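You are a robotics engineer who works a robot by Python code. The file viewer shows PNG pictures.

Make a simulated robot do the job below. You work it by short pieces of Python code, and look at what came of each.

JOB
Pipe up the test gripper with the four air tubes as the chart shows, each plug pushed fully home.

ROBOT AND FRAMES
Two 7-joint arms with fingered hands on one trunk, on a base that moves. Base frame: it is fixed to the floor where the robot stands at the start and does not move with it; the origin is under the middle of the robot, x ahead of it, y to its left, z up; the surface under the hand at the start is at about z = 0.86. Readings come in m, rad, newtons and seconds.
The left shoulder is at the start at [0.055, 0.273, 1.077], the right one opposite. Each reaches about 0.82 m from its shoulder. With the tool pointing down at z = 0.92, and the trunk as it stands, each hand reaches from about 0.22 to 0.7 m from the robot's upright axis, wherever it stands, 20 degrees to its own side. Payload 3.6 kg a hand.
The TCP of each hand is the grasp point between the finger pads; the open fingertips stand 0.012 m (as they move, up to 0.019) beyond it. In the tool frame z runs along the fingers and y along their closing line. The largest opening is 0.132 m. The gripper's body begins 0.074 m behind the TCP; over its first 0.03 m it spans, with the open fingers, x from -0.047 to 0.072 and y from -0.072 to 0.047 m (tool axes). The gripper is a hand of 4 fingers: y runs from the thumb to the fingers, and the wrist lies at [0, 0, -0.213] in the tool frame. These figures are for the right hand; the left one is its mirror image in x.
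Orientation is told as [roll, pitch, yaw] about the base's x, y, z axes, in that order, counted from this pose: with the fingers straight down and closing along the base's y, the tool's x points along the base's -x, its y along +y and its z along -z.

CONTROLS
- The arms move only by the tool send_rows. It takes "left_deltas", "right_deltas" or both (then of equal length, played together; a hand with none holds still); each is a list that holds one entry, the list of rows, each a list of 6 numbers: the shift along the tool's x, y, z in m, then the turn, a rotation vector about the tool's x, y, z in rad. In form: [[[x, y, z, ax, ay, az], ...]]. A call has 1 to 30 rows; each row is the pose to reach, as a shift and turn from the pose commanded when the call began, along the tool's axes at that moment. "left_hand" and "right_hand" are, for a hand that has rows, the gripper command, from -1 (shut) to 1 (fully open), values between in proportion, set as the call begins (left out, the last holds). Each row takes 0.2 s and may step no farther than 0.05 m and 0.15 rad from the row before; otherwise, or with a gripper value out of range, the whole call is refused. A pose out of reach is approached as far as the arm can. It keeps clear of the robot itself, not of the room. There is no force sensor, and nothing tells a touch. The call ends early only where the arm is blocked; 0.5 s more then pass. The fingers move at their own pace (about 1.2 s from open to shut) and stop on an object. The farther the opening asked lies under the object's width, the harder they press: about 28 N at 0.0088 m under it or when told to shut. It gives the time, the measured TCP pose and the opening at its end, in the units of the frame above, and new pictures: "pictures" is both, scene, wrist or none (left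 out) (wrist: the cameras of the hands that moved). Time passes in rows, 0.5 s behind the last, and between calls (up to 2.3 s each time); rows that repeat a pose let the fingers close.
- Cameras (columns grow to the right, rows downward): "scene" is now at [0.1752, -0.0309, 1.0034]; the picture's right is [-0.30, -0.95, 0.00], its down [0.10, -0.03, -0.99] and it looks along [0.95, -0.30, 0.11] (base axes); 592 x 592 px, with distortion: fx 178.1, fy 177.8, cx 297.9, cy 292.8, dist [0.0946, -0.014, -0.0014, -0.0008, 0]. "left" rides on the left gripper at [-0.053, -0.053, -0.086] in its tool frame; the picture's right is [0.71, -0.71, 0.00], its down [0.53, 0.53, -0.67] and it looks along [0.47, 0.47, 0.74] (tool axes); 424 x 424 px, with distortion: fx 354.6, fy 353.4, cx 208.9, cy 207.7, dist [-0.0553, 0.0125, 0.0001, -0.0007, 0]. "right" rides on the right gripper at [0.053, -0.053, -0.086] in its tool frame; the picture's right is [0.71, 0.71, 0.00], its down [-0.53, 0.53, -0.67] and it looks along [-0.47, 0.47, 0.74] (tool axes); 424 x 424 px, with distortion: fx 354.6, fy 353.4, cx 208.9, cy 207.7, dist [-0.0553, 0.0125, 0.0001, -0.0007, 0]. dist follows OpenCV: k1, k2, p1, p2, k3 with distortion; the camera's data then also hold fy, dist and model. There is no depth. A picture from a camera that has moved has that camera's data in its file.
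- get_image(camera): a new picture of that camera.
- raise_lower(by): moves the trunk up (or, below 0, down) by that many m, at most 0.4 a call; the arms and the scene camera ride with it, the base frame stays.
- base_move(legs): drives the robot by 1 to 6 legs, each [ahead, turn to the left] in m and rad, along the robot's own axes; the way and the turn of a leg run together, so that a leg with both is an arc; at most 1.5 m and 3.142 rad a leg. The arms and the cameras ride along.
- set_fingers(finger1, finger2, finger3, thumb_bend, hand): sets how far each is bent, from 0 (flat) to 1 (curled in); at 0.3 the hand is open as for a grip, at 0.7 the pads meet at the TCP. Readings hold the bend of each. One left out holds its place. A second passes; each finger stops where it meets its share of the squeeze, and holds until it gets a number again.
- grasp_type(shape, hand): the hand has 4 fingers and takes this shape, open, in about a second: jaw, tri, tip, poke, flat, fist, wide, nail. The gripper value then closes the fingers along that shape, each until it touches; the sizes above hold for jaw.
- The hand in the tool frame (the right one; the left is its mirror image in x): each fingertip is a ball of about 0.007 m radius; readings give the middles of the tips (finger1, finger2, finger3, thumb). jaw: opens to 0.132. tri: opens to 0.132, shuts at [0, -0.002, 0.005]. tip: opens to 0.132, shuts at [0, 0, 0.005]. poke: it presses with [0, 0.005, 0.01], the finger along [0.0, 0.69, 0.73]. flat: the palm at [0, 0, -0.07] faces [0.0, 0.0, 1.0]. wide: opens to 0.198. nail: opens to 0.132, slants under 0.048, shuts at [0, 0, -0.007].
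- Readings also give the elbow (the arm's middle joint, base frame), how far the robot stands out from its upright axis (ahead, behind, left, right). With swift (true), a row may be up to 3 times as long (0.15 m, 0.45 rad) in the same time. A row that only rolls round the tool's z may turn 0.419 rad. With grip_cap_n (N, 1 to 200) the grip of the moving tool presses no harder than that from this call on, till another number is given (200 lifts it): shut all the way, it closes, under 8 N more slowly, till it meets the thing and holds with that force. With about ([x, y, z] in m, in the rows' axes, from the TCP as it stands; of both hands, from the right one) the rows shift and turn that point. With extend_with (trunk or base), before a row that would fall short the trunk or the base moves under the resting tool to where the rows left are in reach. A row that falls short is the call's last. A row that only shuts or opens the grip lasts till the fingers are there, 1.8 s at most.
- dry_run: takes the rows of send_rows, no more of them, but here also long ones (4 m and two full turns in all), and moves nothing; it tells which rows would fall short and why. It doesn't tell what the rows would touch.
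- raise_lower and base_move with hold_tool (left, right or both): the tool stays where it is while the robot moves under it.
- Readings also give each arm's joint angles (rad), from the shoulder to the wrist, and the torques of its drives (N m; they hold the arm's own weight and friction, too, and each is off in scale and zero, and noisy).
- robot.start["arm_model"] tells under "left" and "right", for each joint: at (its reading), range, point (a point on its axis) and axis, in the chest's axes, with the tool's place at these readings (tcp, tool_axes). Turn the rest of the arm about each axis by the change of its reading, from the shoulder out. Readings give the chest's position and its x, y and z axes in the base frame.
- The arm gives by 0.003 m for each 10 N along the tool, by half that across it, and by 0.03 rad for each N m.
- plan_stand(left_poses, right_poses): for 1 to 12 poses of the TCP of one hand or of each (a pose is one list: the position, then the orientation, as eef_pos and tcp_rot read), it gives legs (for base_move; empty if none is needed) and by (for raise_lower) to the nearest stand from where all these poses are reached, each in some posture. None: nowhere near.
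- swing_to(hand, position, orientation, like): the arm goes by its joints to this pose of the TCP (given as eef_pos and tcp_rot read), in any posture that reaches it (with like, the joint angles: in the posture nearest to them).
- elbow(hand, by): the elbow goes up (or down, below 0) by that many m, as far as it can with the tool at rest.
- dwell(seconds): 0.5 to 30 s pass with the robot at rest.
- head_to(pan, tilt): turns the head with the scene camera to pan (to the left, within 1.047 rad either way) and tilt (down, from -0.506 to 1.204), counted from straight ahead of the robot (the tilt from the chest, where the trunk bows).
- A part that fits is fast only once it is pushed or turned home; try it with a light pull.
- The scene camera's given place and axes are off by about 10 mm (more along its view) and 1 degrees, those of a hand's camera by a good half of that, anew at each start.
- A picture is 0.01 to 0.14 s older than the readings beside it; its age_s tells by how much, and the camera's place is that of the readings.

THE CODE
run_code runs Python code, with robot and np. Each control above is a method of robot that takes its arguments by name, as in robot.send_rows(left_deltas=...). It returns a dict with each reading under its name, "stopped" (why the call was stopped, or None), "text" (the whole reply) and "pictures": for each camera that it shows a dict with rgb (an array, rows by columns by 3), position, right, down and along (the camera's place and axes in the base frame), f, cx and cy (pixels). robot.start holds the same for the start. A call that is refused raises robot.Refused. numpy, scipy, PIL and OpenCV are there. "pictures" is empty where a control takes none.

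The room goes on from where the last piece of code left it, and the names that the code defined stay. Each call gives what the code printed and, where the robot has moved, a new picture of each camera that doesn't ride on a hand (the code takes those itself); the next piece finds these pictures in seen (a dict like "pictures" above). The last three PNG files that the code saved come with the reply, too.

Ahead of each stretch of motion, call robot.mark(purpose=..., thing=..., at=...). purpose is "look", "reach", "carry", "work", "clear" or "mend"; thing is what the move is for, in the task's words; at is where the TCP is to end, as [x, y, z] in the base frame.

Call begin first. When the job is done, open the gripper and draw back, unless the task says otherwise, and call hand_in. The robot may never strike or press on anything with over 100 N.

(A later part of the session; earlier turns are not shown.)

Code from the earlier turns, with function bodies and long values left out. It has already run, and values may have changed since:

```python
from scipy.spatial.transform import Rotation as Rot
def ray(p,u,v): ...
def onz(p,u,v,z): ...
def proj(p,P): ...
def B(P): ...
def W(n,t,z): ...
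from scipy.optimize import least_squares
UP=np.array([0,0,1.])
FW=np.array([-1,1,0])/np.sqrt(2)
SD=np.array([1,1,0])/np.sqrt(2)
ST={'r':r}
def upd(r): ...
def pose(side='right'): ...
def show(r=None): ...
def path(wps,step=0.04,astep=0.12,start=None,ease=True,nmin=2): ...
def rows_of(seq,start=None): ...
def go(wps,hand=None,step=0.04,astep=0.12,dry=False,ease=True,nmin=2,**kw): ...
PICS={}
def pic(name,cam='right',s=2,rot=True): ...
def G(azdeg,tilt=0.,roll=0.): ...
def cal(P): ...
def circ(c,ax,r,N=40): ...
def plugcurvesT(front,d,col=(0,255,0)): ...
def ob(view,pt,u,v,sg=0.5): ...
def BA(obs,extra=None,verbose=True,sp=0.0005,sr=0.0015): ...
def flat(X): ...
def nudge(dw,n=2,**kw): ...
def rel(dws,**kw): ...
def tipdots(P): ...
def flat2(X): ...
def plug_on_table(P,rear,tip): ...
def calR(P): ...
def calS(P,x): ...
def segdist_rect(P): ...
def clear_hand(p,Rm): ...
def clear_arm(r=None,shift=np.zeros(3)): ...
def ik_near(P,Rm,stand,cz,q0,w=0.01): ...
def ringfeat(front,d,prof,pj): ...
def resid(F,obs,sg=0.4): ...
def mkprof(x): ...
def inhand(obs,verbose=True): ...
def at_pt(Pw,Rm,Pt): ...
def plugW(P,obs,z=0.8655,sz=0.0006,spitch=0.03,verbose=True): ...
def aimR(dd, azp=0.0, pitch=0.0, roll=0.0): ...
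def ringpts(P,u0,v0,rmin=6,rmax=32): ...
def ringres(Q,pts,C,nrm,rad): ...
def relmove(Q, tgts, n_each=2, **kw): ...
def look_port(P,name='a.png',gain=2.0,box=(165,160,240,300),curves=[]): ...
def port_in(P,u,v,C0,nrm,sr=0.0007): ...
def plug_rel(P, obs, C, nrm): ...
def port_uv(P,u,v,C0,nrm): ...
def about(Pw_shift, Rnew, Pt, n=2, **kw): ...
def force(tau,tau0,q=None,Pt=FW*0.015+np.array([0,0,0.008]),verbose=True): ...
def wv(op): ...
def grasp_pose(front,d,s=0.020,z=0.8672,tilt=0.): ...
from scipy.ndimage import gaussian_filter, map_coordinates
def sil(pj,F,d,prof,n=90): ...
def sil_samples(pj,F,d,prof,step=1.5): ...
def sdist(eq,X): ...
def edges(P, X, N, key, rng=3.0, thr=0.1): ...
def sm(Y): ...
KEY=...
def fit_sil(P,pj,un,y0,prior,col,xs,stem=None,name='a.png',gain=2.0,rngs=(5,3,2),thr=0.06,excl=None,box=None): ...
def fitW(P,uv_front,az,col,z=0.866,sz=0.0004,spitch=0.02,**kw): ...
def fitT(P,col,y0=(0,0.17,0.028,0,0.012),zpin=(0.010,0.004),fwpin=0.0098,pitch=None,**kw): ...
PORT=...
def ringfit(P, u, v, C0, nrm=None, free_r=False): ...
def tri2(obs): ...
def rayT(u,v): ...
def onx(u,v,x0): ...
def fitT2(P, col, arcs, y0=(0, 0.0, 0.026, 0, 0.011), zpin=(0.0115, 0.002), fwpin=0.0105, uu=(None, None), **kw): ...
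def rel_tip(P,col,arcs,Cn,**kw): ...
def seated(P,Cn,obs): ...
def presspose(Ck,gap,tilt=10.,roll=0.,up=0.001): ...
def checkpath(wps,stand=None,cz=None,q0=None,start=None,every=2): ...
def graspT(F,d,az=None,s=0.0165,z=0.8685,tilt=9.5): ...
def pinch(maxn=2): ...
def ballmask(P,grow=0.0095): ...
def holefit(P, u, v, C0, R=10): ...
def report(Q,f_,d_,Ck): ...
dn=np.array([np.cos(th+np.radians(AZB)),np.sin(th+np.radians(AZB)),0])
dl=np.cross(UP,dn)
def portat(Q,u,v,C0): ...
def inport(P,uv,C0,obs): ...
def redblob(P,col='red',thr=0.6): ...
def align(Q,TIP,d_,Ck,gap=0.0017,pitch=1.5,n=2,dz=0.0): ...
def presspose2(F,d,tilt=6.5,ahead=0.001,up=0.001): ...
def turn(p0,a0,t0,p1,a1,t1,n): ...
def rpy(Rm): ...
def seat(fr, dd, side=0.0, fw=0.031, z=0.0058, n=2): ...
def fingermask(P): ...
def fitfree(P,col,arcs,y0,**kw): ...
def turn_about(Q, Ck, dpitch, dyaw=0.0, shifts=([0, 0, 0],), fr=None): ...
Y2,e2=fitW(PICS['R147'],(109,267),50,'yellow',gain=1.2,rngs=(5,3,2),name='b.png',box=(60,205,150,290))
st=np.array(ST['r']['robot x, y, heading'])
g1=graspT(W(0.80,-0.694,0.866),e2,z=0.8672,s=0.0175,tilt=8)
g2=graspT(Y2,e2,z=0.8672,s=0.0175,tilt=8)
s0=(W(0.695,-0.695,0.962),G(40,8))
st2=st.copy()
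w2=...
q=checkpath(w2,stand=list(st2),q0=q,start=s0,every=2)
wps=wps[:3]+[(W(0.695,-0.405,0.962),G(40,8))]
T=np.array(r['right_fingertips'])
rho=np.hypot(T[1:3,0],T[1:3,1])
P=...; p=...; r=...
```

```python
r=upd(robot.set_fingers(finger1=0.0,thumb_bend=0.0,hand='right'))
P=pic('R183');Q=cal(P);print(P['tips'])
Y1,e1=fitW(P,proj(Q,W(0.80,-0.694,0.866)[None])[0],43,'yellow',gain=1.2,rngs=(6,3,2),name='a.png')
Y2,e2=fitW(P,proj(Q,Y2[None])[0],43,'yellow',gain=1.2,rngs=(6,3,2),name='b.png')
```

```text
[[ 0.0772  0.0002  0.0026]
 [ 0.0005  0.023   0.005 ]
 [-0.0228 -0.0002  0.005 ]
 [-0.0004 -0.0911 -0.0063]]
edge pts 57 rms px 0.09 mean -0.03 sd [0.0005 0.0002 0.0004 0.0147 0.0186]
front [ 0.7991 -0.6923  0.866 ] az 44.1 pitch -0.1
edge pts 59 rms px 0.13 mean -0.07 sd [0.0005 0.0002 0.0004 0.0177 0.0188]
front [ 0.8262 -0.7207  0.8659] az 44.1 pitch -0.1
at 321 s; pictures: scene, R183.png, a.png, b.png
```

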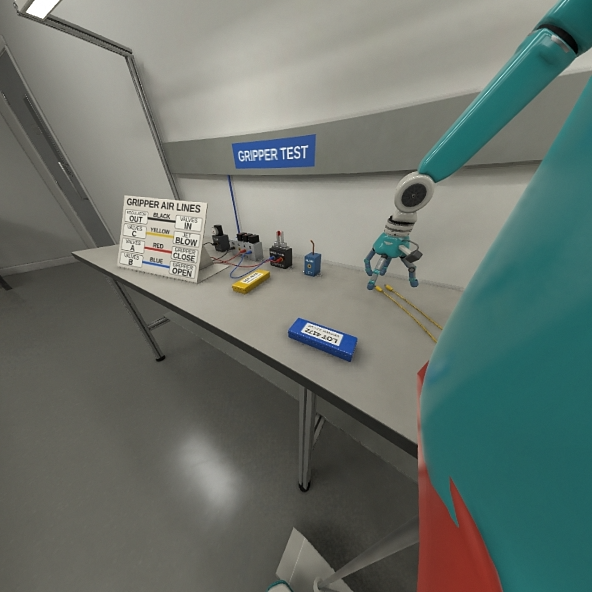

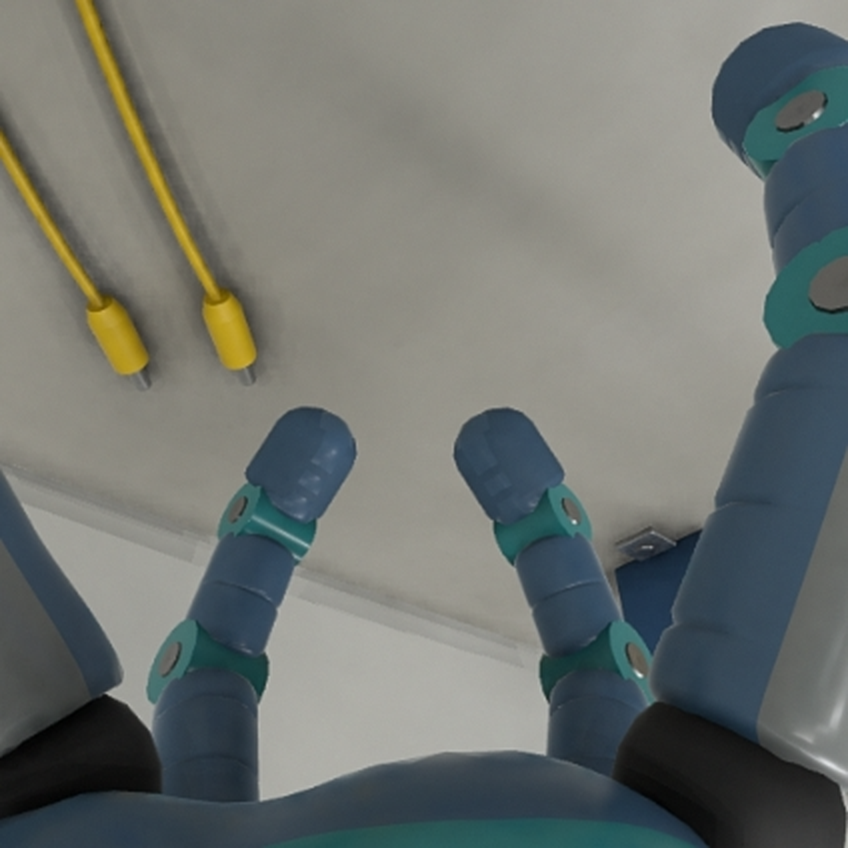

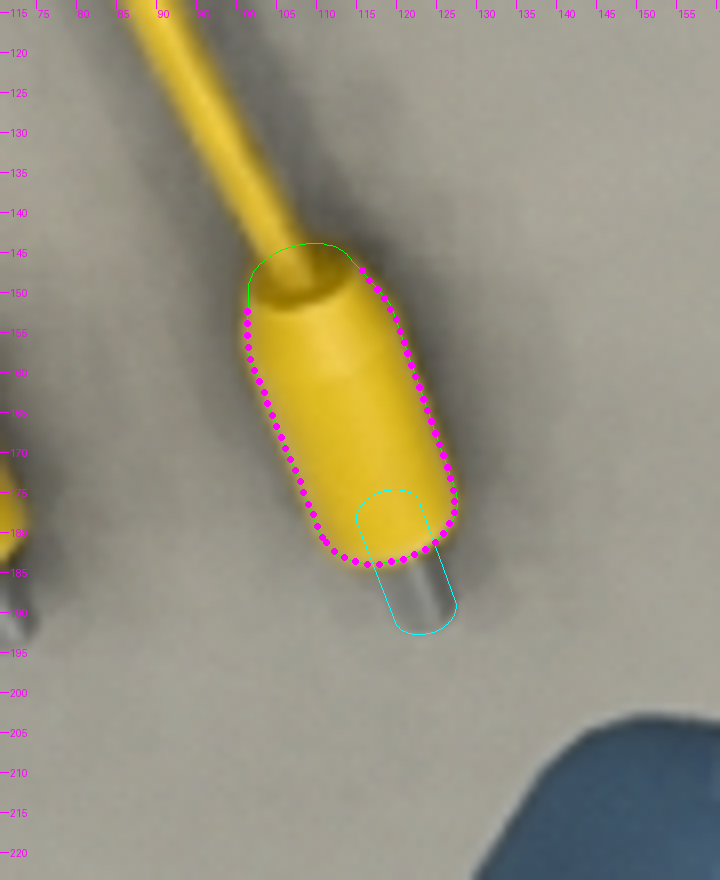

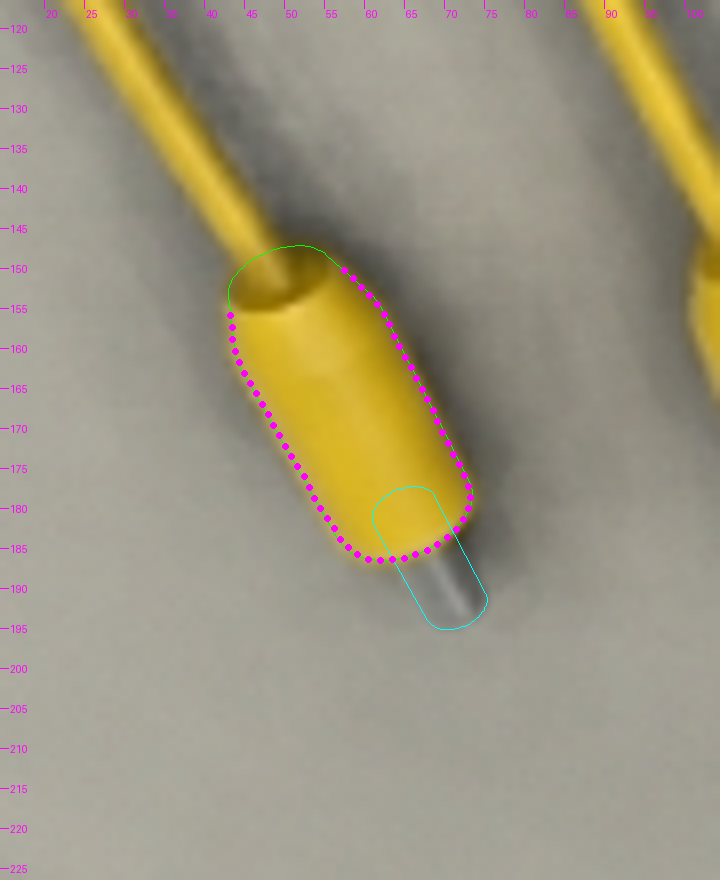

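```python
tg=graspT(Y1,e1,z=0.8672,s=0.0175,tilt=8)
st=(Q['pa'],Q['Ra']);seq=path([(tg[0]+UP*0.04-e1*0.004,tg[1]),(tg[0]+UP*0.007,tg[1])],0.03,0.12,start=st)
r=upd(robot.send_rows(right_deltas=[rows_of(seq,st)]));show()
P=pic('R184');Q=cal(P);print(P['tips'],B(Q['pa']))
fr,dd=fitT(P,'yellow',y0=(0,0.14,0.028,0,0.015),zpin=(0.013,0.01),pitch=(8,1.0),fwpin=0.013,gain=1.2,excl=ballmask(P,0.0075),rngs=(6,4,2))
```

```text
t 323.1 stopped None | tcp B [ 0.7764 -0.7142  0.8764] az 44.1 tilt 7.9 roll 0.1 gap 0.1236
  q [0.414, 1.738, -1.559, 1.461, 2.089, -0.367, -0.449] elbow [ 0.6589 -0.8539  1.3326] base [ 0.0622 -0.9098] -0.16 chest z 1.3012
[[ 0.0979  0.0002 -0.0114]
 [ 0.0005  0.023   0.005 ]
 [-0.0228 -0.0002  0.005 ]
 [ 0.0004 -0.0975 -0.0113]] [ 0.7764 -0.7144  0.876 ]
edge pts 88 rms px 0.15 mean 0.02 sd [0.0067 0.0199 0.0008 0.0001 0.0007]
yaw -0.4 level at tilt 8.6 front fw/side/z [ 0.0293 -0.0017  0.0137] axis at pinch side/z -0.0016 0.0112
at 323 s; pictures: scene, R184.png, a.png
```

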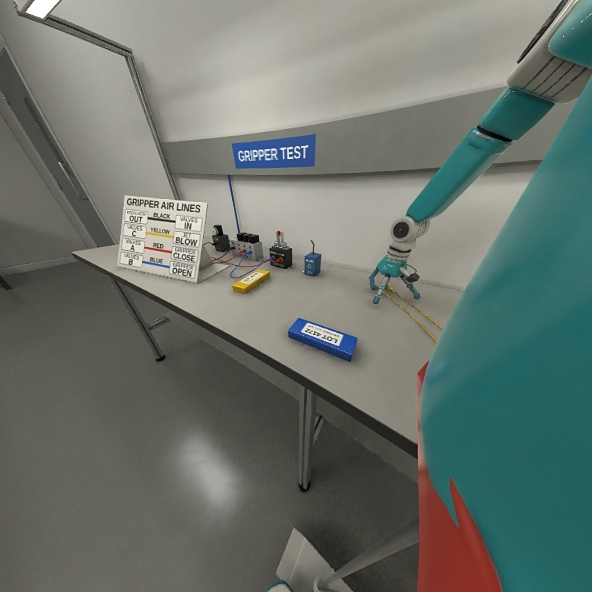

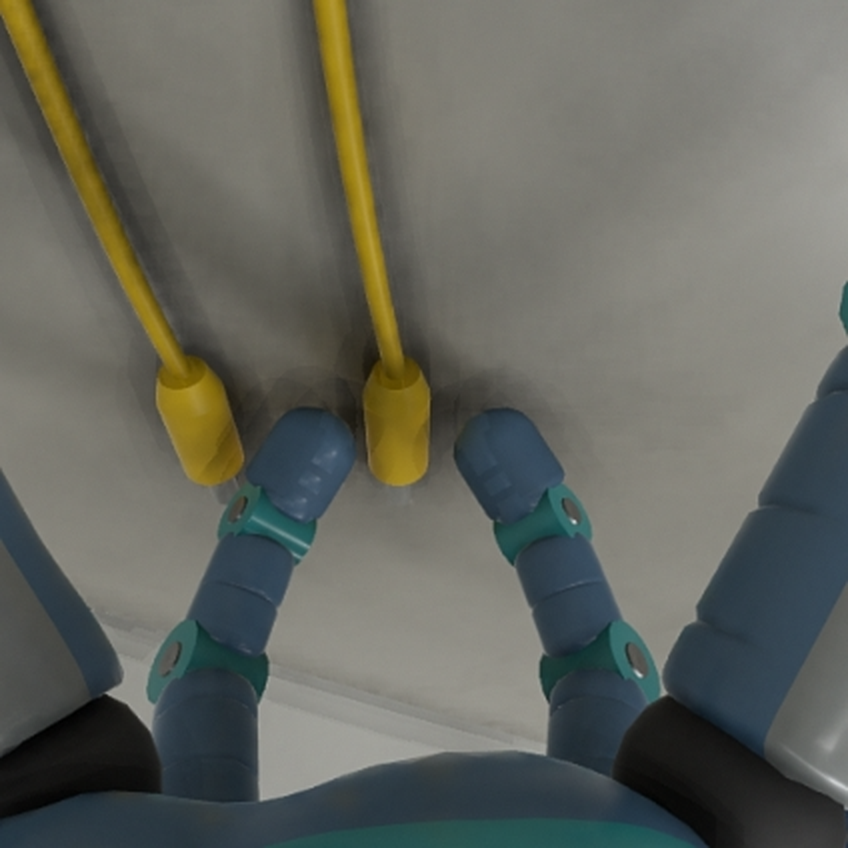

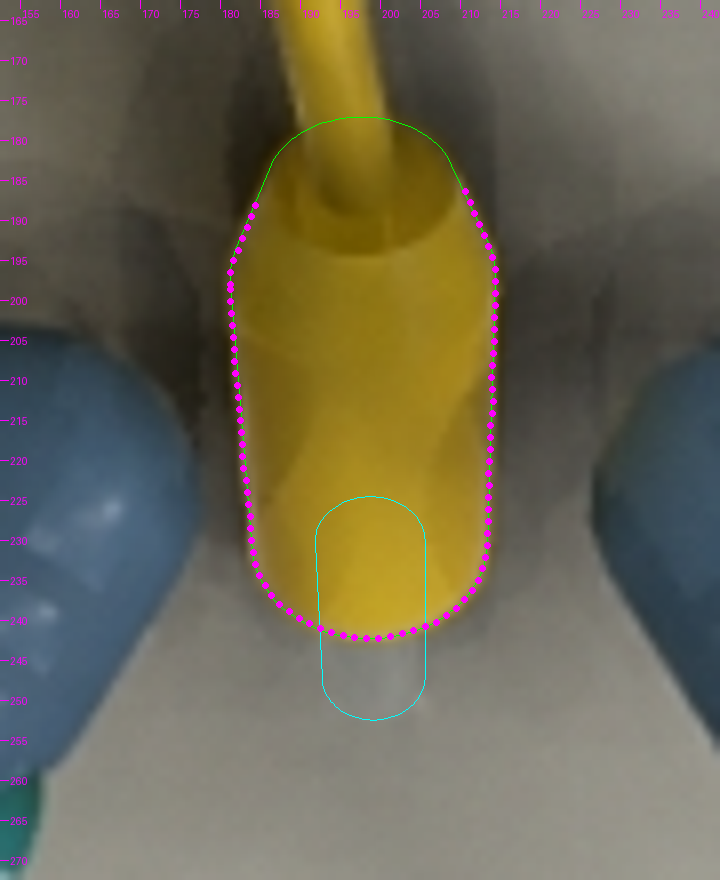

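```python
Rm=pose()[1];pin=fr-dd*(fr@FW-0.013)/(dd@FW)
e=Rm@(FW*(fr@FW-0.0303)+SD*(pin@SD-0.0001)+np.array([0,0,pin[2]-0.0059]));print(B(e)*1e3)
rel([e*[1,1,0.4],e]);cmd=pose()
P=pic('R185',s=0)
fr2,dd2=fitT(P,'yellow',y0=(0,0.14,0.030,0,0.009),zpin=(0.007,0.01),pitch=(8,1.0),fwpin=0.013,gain=1.2,excl=ballmask(P,0.0075),rngs=(6,4,2),name='b.png')
pin=fr2-dd2*(fr2@FW-0.013)/(dd2@FW)
if abs(pin@SD)<0.0013:
    pinch()
    P=pic('R186');show();look_port(P,gain=1.3)
```

```text
[ 1.     -1.4338 -5.4034]
t 324.0 stopped None | tcp B [ 0.7778 -0.7151  0.8703] az 44.1 tilt 8.0 roll -0.1 gap 0.1231
  q [0.403, 1.724, -1.555, 1.442, 2.101, -0.365, -0.463] elbow [ 0.6558 -0.8543  1.3269] base [ 0.0622 -0.9098] -0.16 chest z 1.3012
edge pts 88 rms px 0.11 mean 0.01 sd [0.0065 0.0155 0.0007 0.0001 0.0006]
yaw -0.3 level at tilt 8.2 front fw/side/z [0.0299 0.0004 0.0091] axis at pinch side/z 0.0005 0.0067
rho [0.0144 0.0158] z [0.009  0.0097] tcp z 0.8753
t 325.0 stopped None | tcp B [ 0.779  -0.7147  0.8753] az 44.2 tilt 8.4 roll -0.3 gap 0.1231
  q [0.408, 1.733, -1.555, 1.447, 2.096, -0.363, -0.456] elbow [ 0.6561 -0.8519  1.3303] base [ 0.0622 -0.9098] -0.16 chest z 1.3012
at 325 s; pictures: scene, b.png, R186.png, a.png
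```

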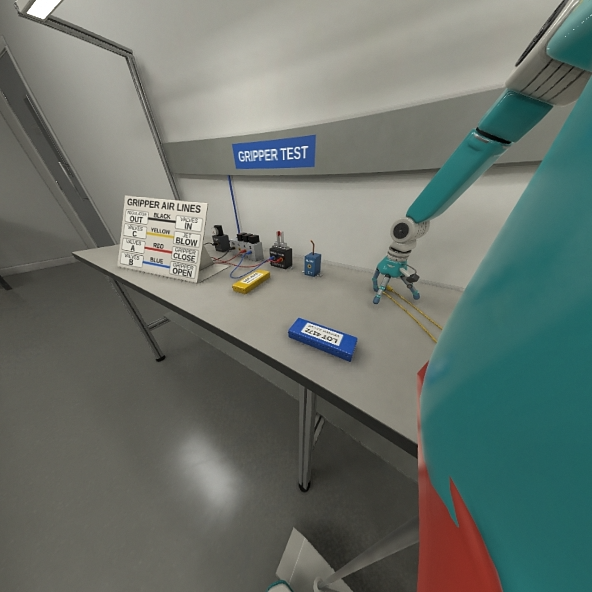

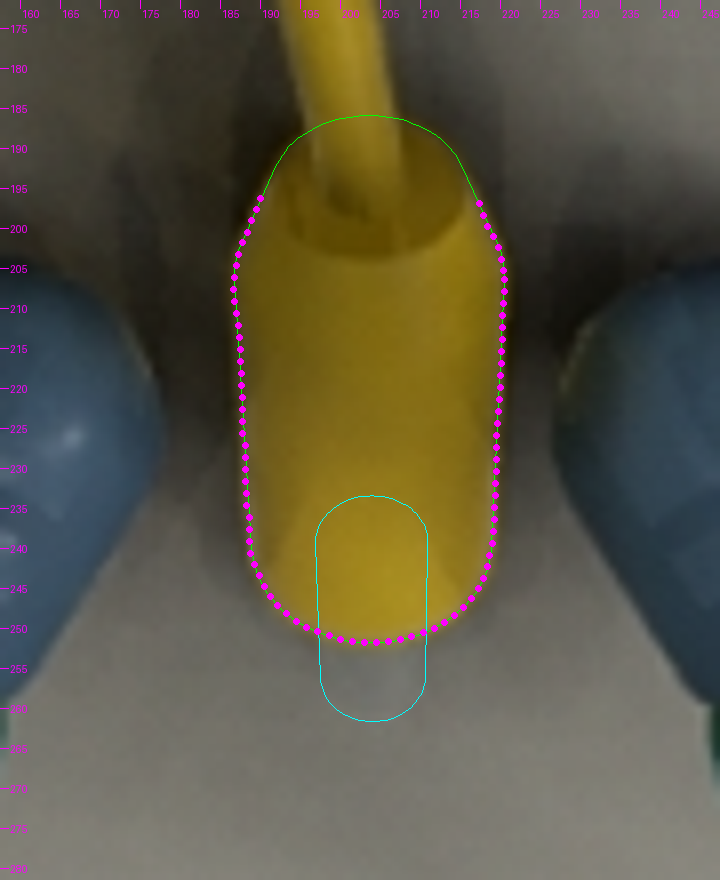

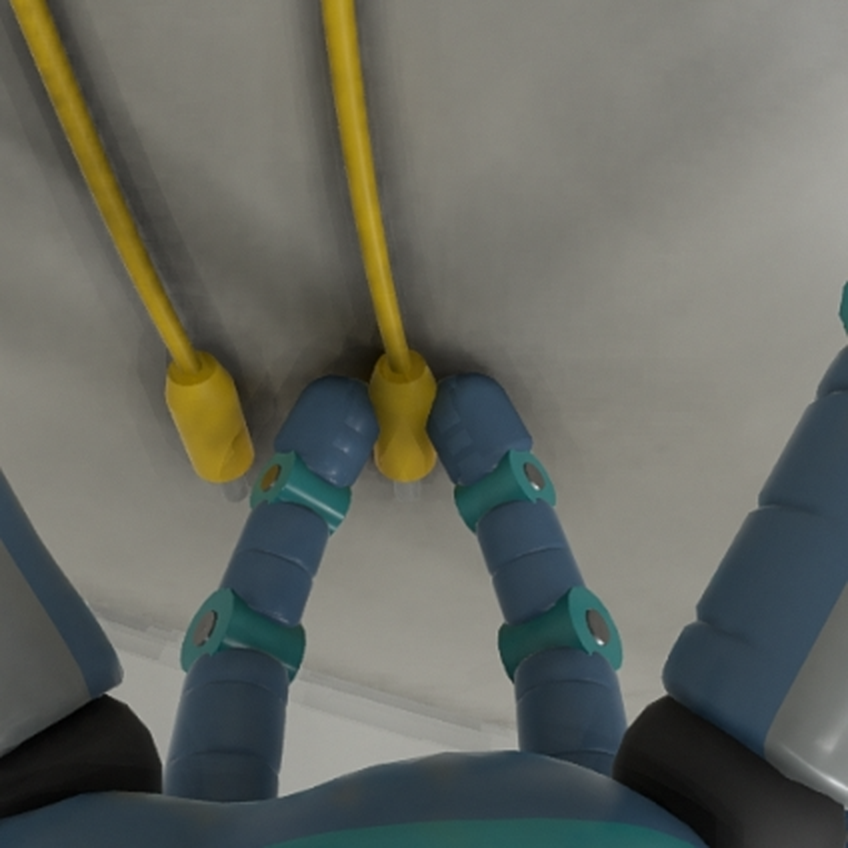

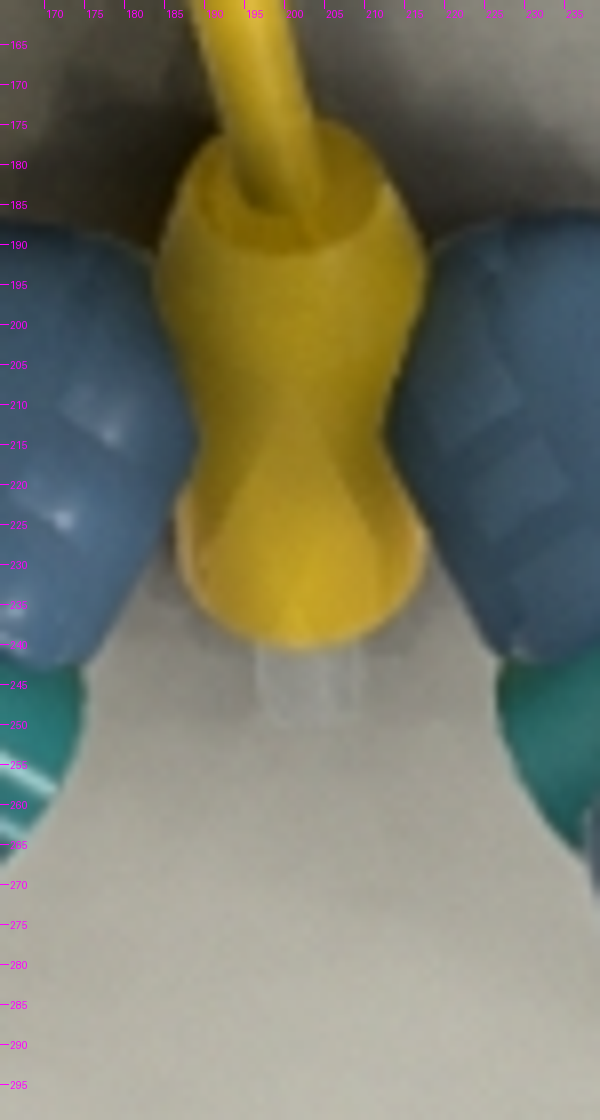

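```python
robot.mark(purpose='carry',thing='yellow tube, first plug to jet BLOW',at=[float(x) for x in W(0.718,-0.425,0.916)])
s1=(cmd[0]+UP*0.012,cmd[1])
seq=[(cmd[0]+UP*0.005,cmd[1]),s1]+path([(W(0.76,-0.68,0.912),G(32,5)),(W(0.70,-0.56,0.922),G(1,3))],0.035,0.12,start=s1)
r=upd(robot.send_rows(right_deltas=[rows_of(seq,cmd)]));show()
P=pic('R187',s=0);look_port(P,'b.png',gain=1.2)
T=np.array(r['right_fingertips']);rho=np.hypot(T[1:3,0],T[1:3,1]);print(rho)
if rho.sum()>0.026:
    r=upd(robot.base_move(legs=[[0.135,0.0]]));show()
    P=pic('R188');look_port(P,gain=1.3)
```

```text
t 328.4 stopped None | tcp B [ 0.703  -0.5605  0.9208] az 0.9 tilt 2.9 roll 0.0 gap 0.1231
  q [0.84, 1.566, -1.531, 1.393, 1.778, -0.866, 0.723] elbow [ 0.6449 -0.7829  1.3173] base [ 0.0622 -0.9098] -0.16 chest z 1.2996
[0.0134 0.0153]
t 330.3 stopped None | tcp B [ 0.7022 -0.4235  0.9222] az 0.9 tilt 2.9 roll 0.0 gap 0.1231
  q [0.841, 1.566, -1.531, 1.395, 1.777, -0.867, 0.726] elbow [ 0.6431 -0.6478  1.3156] base [ 0.064  -0.7699] -0.16 chest z 1.2995
at 330 s; pictures: scene, b.png, R188.png, a.png
```

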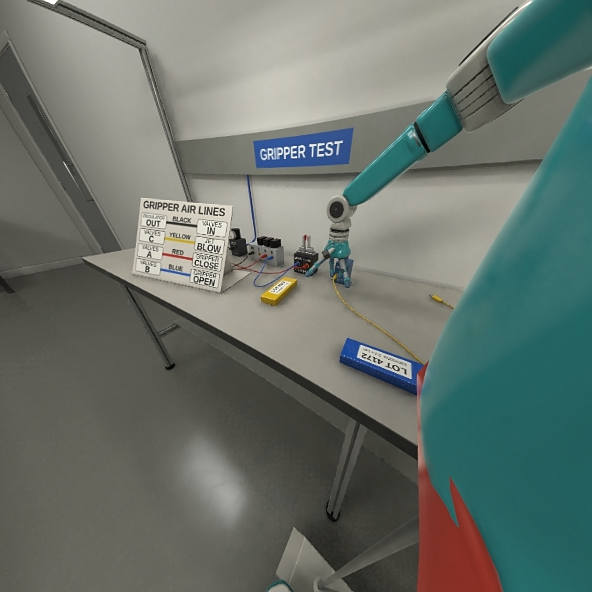

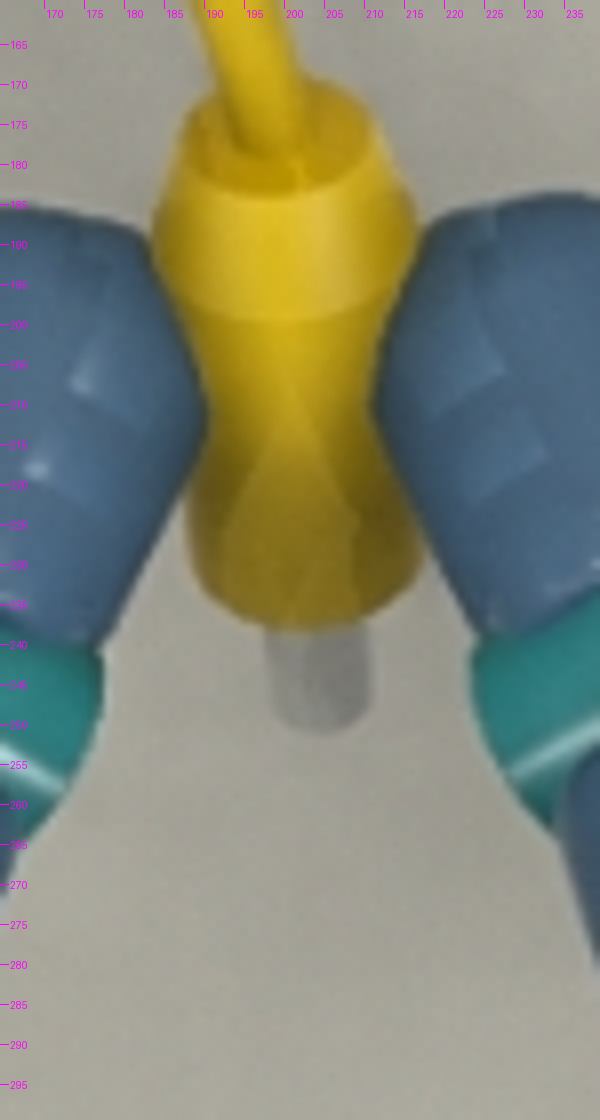

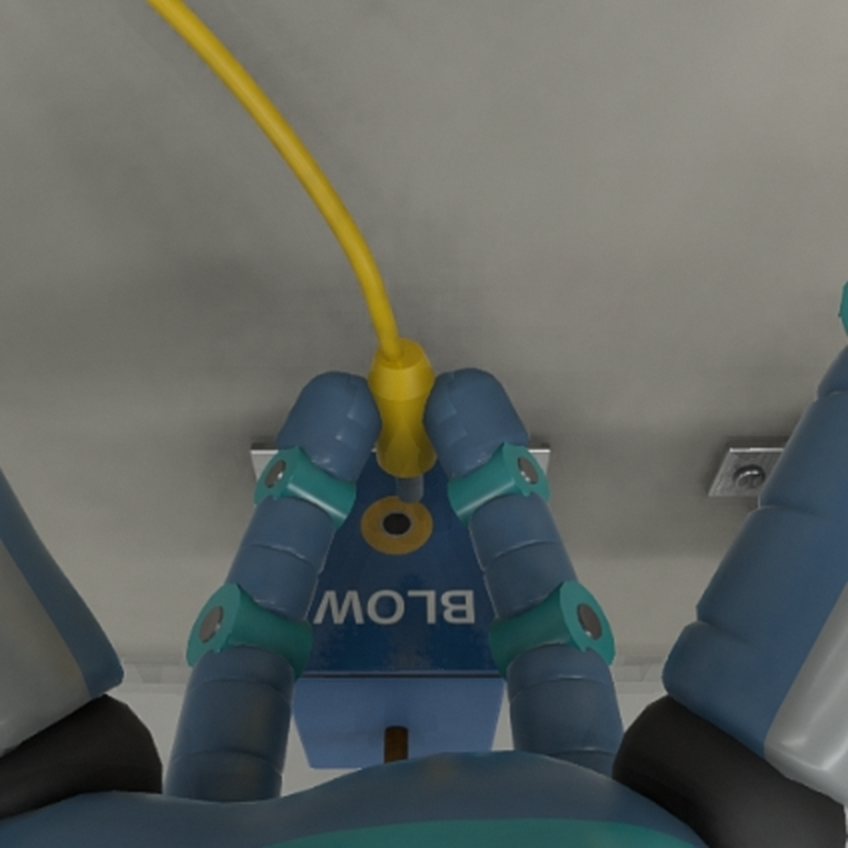

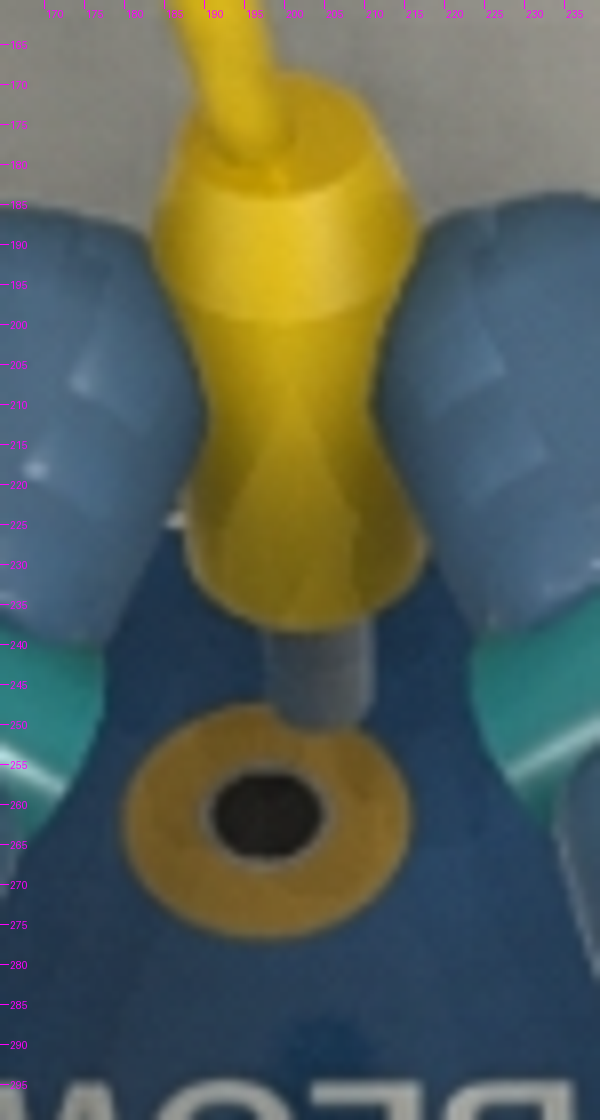

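```python
Q=cal(P);C0=W(0.762,-0.4255,0.9036)
Ch,rh=holefit(P,197.8,261.3,C0);print('hole',B(Ch),rh,proj(Q,Ch[None]))
try:
    Cr,rr_,n_,uv=ringfit(P,197.8,262,C0);print('ring',B(Cr),rr_,n_,uv)
except Exception as e: print(e)
o=ray(Q,198,261)[0]
print('depth by hole',B(o+(Ch-o)*0.003325/rh),'by ring',B(o+(Cr-o)*0.0091/rr_))
f_,d_=fitT2(P,'yellow',(184.2,199.6,238.4,251.3),y0=(0.04,0.07,0.028,0,0.014),zpin=(0.0135,0.002),uu=(197.6,211.2),excl=ballmask(P,0.0075),gain=1.2)
f0,d0=fitT2(PICS['R187'],'yellow',(184.3,199.6,238.4,251.3),y0=(0.04,0.07,0.028,0,0.014),zpin=(0.0135,0.002),uu=(197.6,211.0),excl=ballmask(P,0.0075),gain=1.2,name='b.png')
TIP=report(Q,f_,d_,Ch)
```

```text
hole [ 0.762  -0.4252  0.9044] 0.003270450217975411 [[197.8895 261.385 ]]
ring [ 0.762  -0.4221  0.906 ] 0.008041085243922675 2 [204.3826 264.1007]
depth by hole [ 0.7643 -0.4253  0.9026] by ring [ 0.7804 -0.422   0.8926]
edge pts 19 rms px 0.06 mean 0.01 sd [0.0065 0.0137 0.0007 0.0001 0.0006]
yaw 2.1 level at tilt 2.9 front fw/side/z [0.0275 0.     0.0137] axis at pinch side/z -0.0006 0.0129 arc res [-0.2  0.8 -0.3  0.8  0.6 -0.6]
edge pts 36 rms px 0.11 mean 0.01 sd [0.0049 0.014  0.0008 0.0001 0.0007]
yaw 2.2 level at tilt 2.9 front fw/side/z [0.0276 0.     0.0139] axis at pinch side/z -0.0006 0.013 arc res [-0.2  0.9 -0.5  0.5  0.6 -0.1]
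tcp [ 0.7021 -0.4233  0.9226] port [ 0.762  -0.4252  0.9044] | tip-port fwd/left/up mm [-18.8   3.3   5.9] plug yaw 3.1 pitch -0.0
at 330 s; pictures: a.png, b.png
```

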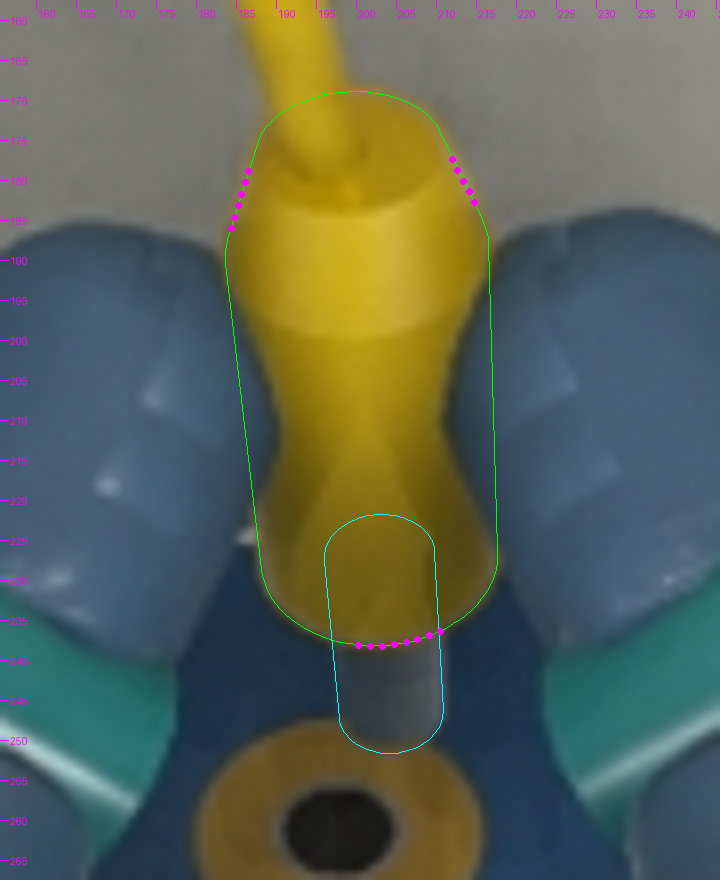

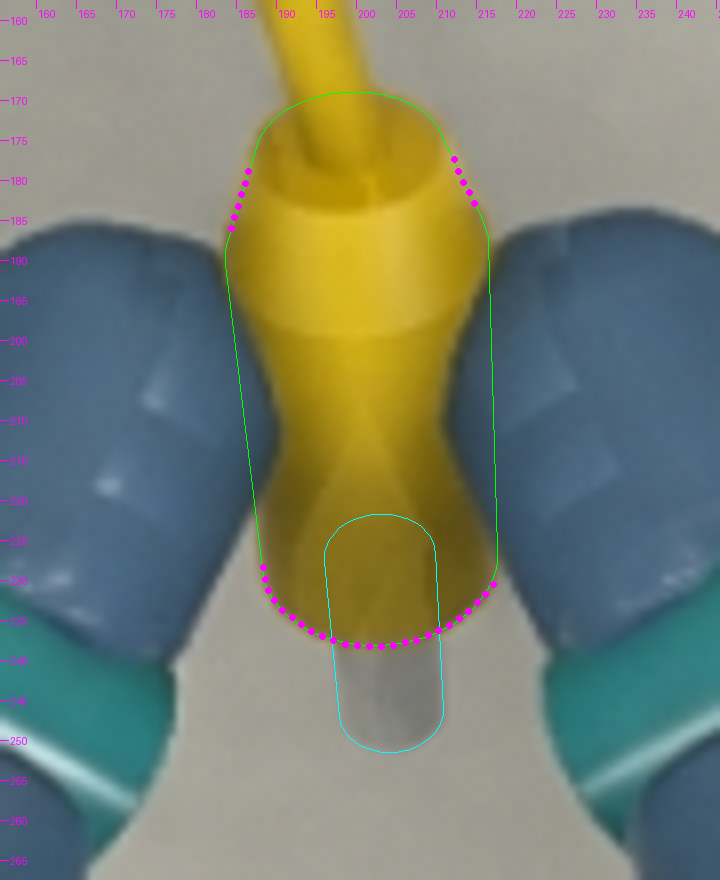

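```python
Ck=portat(Q,197.9,261.4,W(0.763,-0.4253,0.9036));TIP=report(Q,f_,d_,Ck)
dw=Q['Ra']@d_;tgt=dn*np.cos(np.radians(0.5))+UP*np.sin(np.radians(0.5))
Rt=Rot.from_rotvec(np.cross(dw,tgt)).as_matrix()@Q['Ra'];tg=at_pt(Ck-dn*0.003,Rt,TIP)
relmove(Q,[(tg[0]-dn*0.004,tg[1]),tg],3)
P=pic('R189');look_port(P,gain=1.6,box=(170,200,240,290))
tau0=np.array(ST['r']['right_joint torques'])
```

```text
tcp [ 0.7021 -0.4233  0.9226] port [ 0.763  -0.4252  0.9036] | tip-port fwd/left/up mm [-19.9   3.3   6.6] plug yaw 3.1 pitch -0.0
t 331.9 stopped None | tcp B [ 0.7197 -0.4249  0.9147] az -1.4 tilt 3.4 roll 0.1 gap 0.1231
  q [0.813, 1.543, -1.524, 1.319, 1.81, -0.859, 0.696] elbow [ 0.6432 -0.6452  1.3071] base [ 0.0639 -0.7701] -0.16 chest z 1.2992
at 332 s; pictures: scene, R189.png, a.png
```

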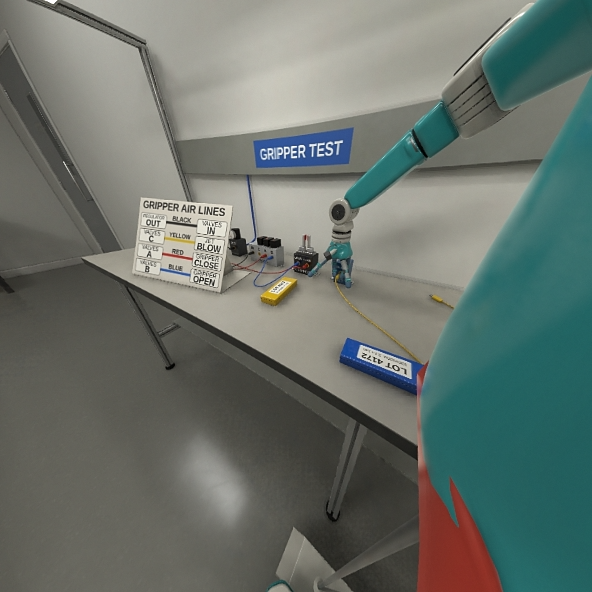

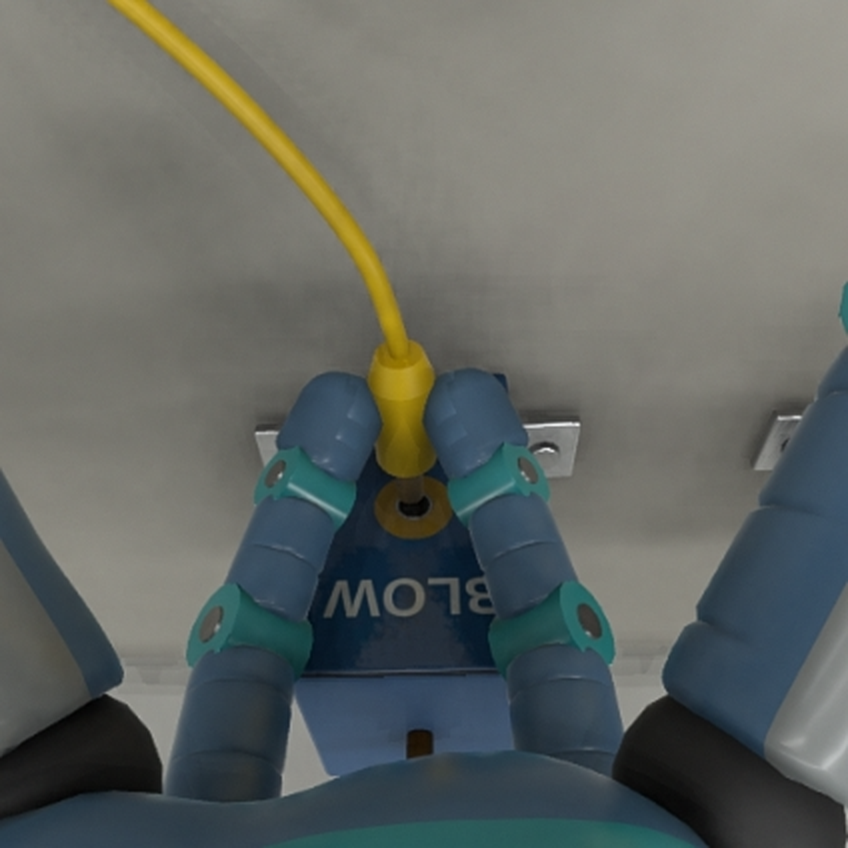

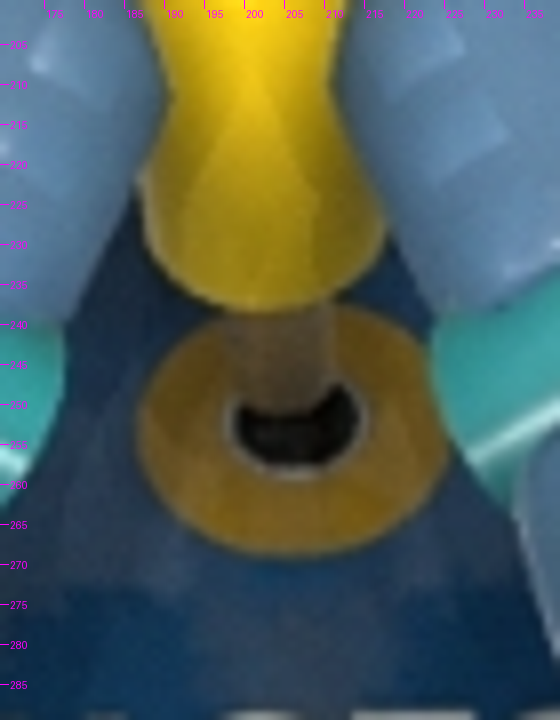

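```python
def ringfit2(P,u,v,C0,a0=-30,a1=210,key='yellow',rmin=10,rmax=23):
    Y=KEY[key](np.asarray(P['rgb']).astype(float));Q=cal(P);pts=[];FM=fingermask(P)
    for a in np.radians(np.linspace(a0,a1,50)):
        rr=np.arange(rmin,rmax,0.1);y=map_coordinates(Y,[v+rr*np.sin(a),u+rr*np.cos(a)],order=3);g=-np.gradient(y,0.1);k=np.argmax(g)
        if 0<k<len(rr)-1: pts.append((u+rr[k]*np.cos(a),v+rr[k]*np.sin(a)))
    pts=np.array(pts);s=least_squares(lambda x:ringres(Q,pts,C0+dl*x[0]+UP*x[1],dn,x[2])/0.0001,[0,0,0.009],x_scale=0.001,loss='cauchy')
    C=C0+dl*s.x[0]+UP*s.x[1];return C,s.x[2],proj(Q,C[None])[0]
for k,uv,c0 in [('R188',(197.8,262),W(0.763,-0.4253,0.9036)),('R189',(206.4,253),W(0.763,-0.4253,0.9036)),('R149',(203,259),PORT['B']),('R163',(208.8,254),W(0.7605,-0.2315,0.9035)),('R169',(203.3,245),W(0.7612,-0.2315,0.9035)),('R167',(203.2,227),W(0.7612,-0.2315,0.9035)),('R164',(205.2,250),W(0.7612,-0.2315,0.9035))]:
    C,rr_,uv2=ringfit2(PICS[k],*uv,c0);print(k,B(C),round(rr_,5),uv2)
Q=cal(P)
print('foot',B(onz(Q,250,187,0.8603)))
for k,uv in [('R188',(200,335.3)),('R189',(200,334.8))]: print(k,'top edge',B(portat(cal(PICS[k]),*uv,W(0.763,-0.425,0.94))))
Ck2=portat(Q,206.4,251.9,W(0.763,-0.4253,0.9036));TIP=report(Q,f_,d_,Ck2)
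```

```text
R188 [ 0.763  -0.4253  0.9038] 0.00878 [197.8626 261.6833]
R189 [ 0.763  -0.4245  0.9043] 0.00867 [206.4821 252.5584]
R149 [ 0.758  -0.0887  0.9043] 0.00874 [202.9403 258.9173]
R163 [ 0.7605 -0.2314  0.9029] 0.00885 [208.6597 254.0967]
R169 [ 0.7612 -0.2326  0.9044] 0.00886 [203.3267 244.6225]
R167 [ 0.7612 -0.232   0.9043] 0.00863 [203.1922 227.243 ]
R164 [ 0.7612 -0.2316  0.9042] 0.00884 [205.4678 249.5933]
foot [ 0.7646 -0.4013  0.8603]
R188 top edge [ 0.763  -0.4239  0.9418]
R189 top edge [ 0.763  -0.427   0.9421]
tcp [ 0.7196 -0.4249  0.9147] port [ 0.763  -0.4245  0.9039] | tip-port fwd/left/up mm [-2.3 -0.8 -1.2] plug yaw 0.8 pitch 0.5
at 332 s; pictures: none, as the robot has not moved
```

```python
robot.mark(purpose='work',thing='yellow plug into jet BLOW',at=[float(x) for x in pose()[0]+dn*0.010])
r=rel([(dn*f+dl*l+UP*u)*1e-3 for f,l,u in [(1.2,0.8,1.0),(4,0.8,1.1),(7.5,0.7,1.3)]])
force(r['right_joint torques'],tau0)
P=pic('R190');look_port(P,gain=1.6,box=(165,160,240,290))
```

```text
t 332.8 stopped None | tcp B [ 0.7227 -0.4226  0.9164] az -1.4 tilt 3.1 roll 0.2 gap 0.1231
  q [0.812, 1.536, -1.517, 1.292, 1.829, -0.869, 0.668] elbow [ 0.6401 -0.6414  1.308 ] base [ 0.0639 -0.7701] -0.16 chest z 1.2988
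force on plug fwd/left/up [ 6.   0.5 -0.2] resid [-1.   0.3  0.3  0.   0.   0.  -0. ]
at 333 s; pictures: scene, R190.png, a.png
```

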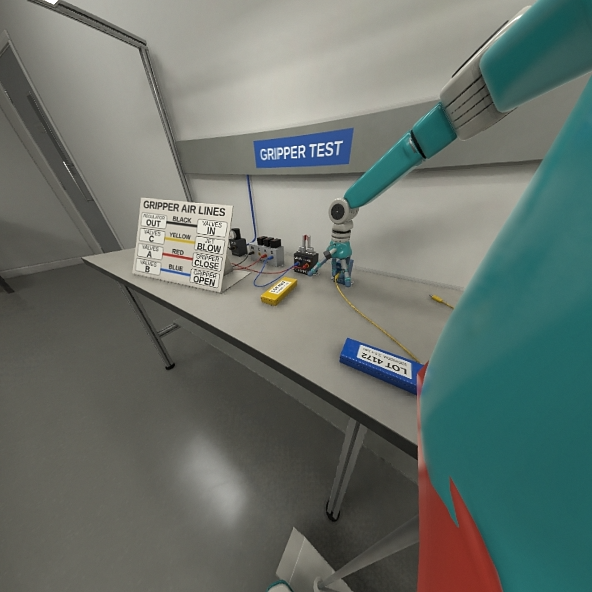

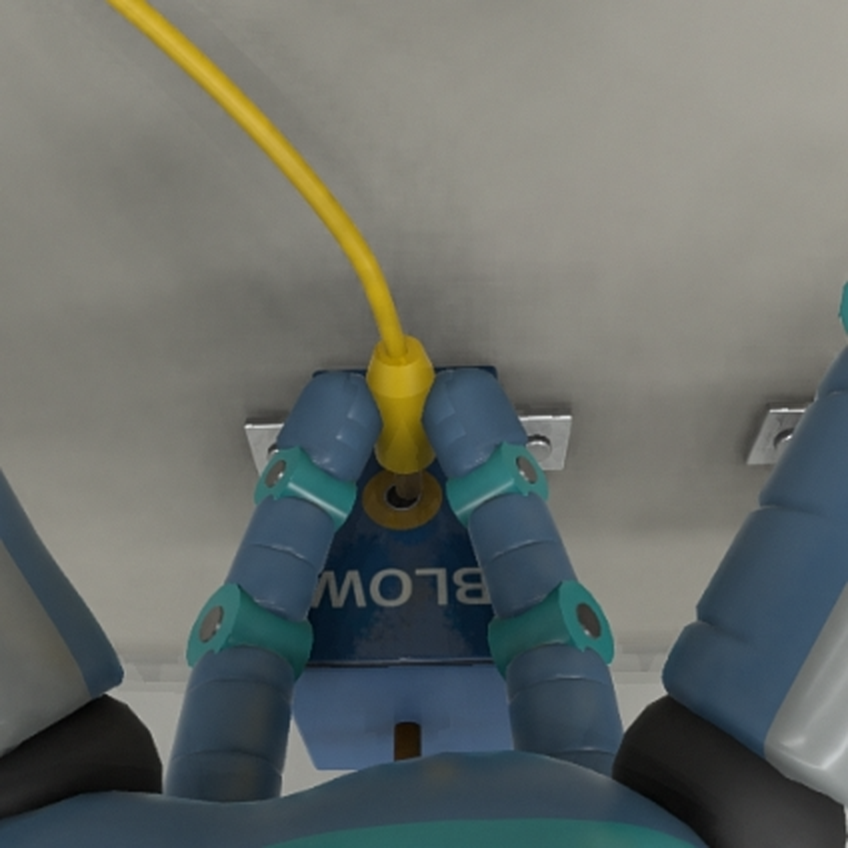

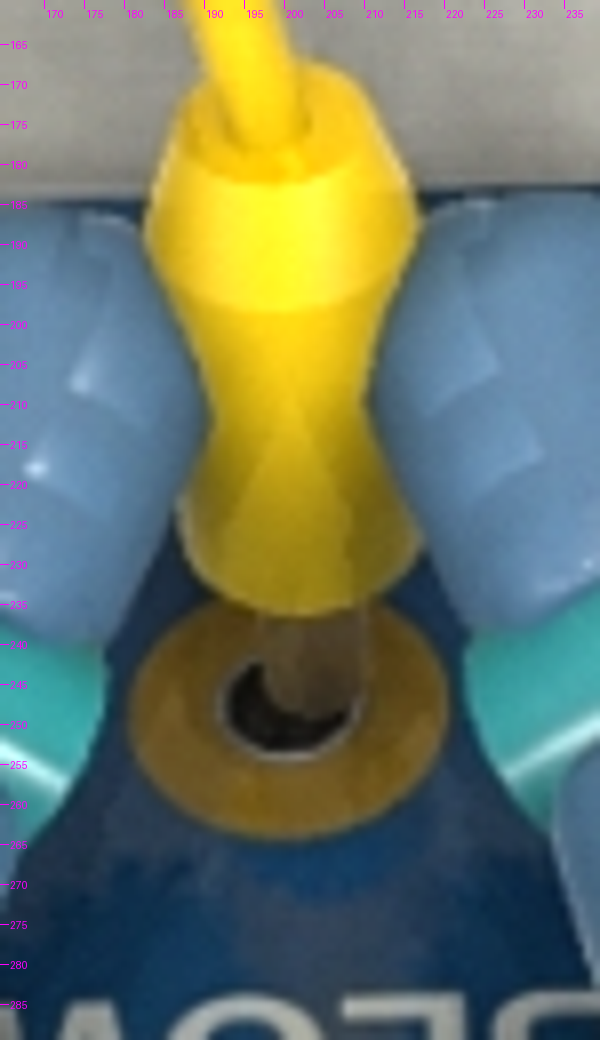

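```python
r=rel([(dn*f+dl*l+UP*u)*1e-3 for f,l,u in [(-4.5,0,0.3),(-5.2,-0.5,1.8)]])
force(r['right_joint torques'],tau0)
P=pic('R191',s=0);look_port(P,gain=1.6,box=(170,200,240,290))
```

```text
t 333.5 stopped None | tcp B [ 0.7215 -0.4232  0.9179] az -1.4 tilt 3.2 roll 0.2 gap 0.1231
  q [0.815, 1.545, -1.517, 1.312, 1.813, -0.867, 0.688] elbow [ 0.6417 -0.6402  1.3093] base [ 0.0639 -0.7701] -0.16 chest z 1.2995
force on plug fwd/left/up [ 0.6  0.4 -1. ] resid [-0.4  0.7  0.   0.4 -0.   0.   0. ]
at 334 s; pictures: scene, a.png
```

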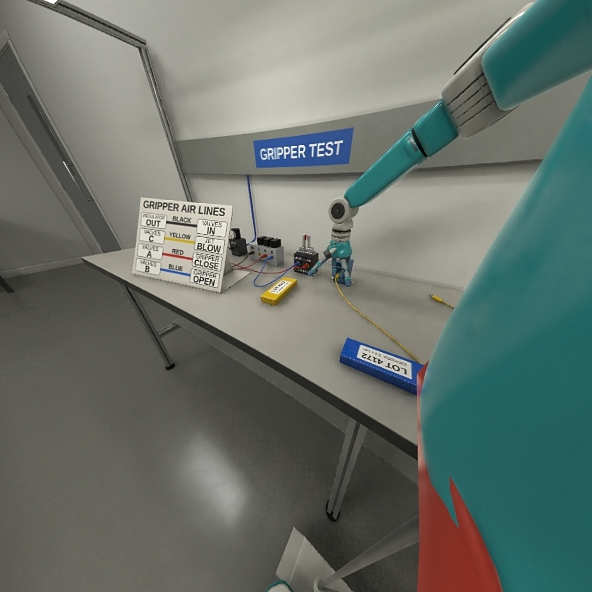

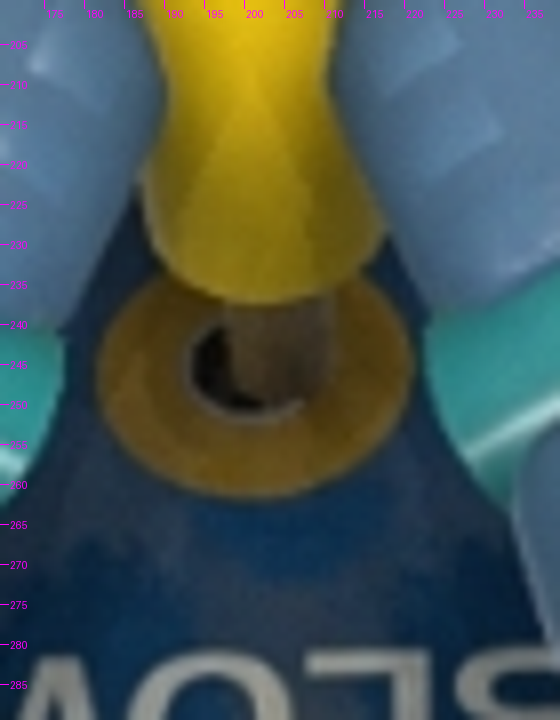

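```python
r=rel([(-dl*1.4-dn*0.3)*1e-3])
P=pic('R192',s=0);look_port(P,gain=1.6,box=(170,200,240,290))
```

```text
t 334.2 stopped None | tcp B [ 0.7216 -0.425   0.9183] az -1.4 tilt 3.2 roll 0.2 gap 0.1231
  q [0.813, 1.55, -1.517, 1.319, 1.813, -0.866, 0.689] elbow [ 0.6421 -0.645   1.3099] base [ 0.0639 -0.7701] -0.16 chest z 1.2995
at 334 s; pictures: scene, a.png
```

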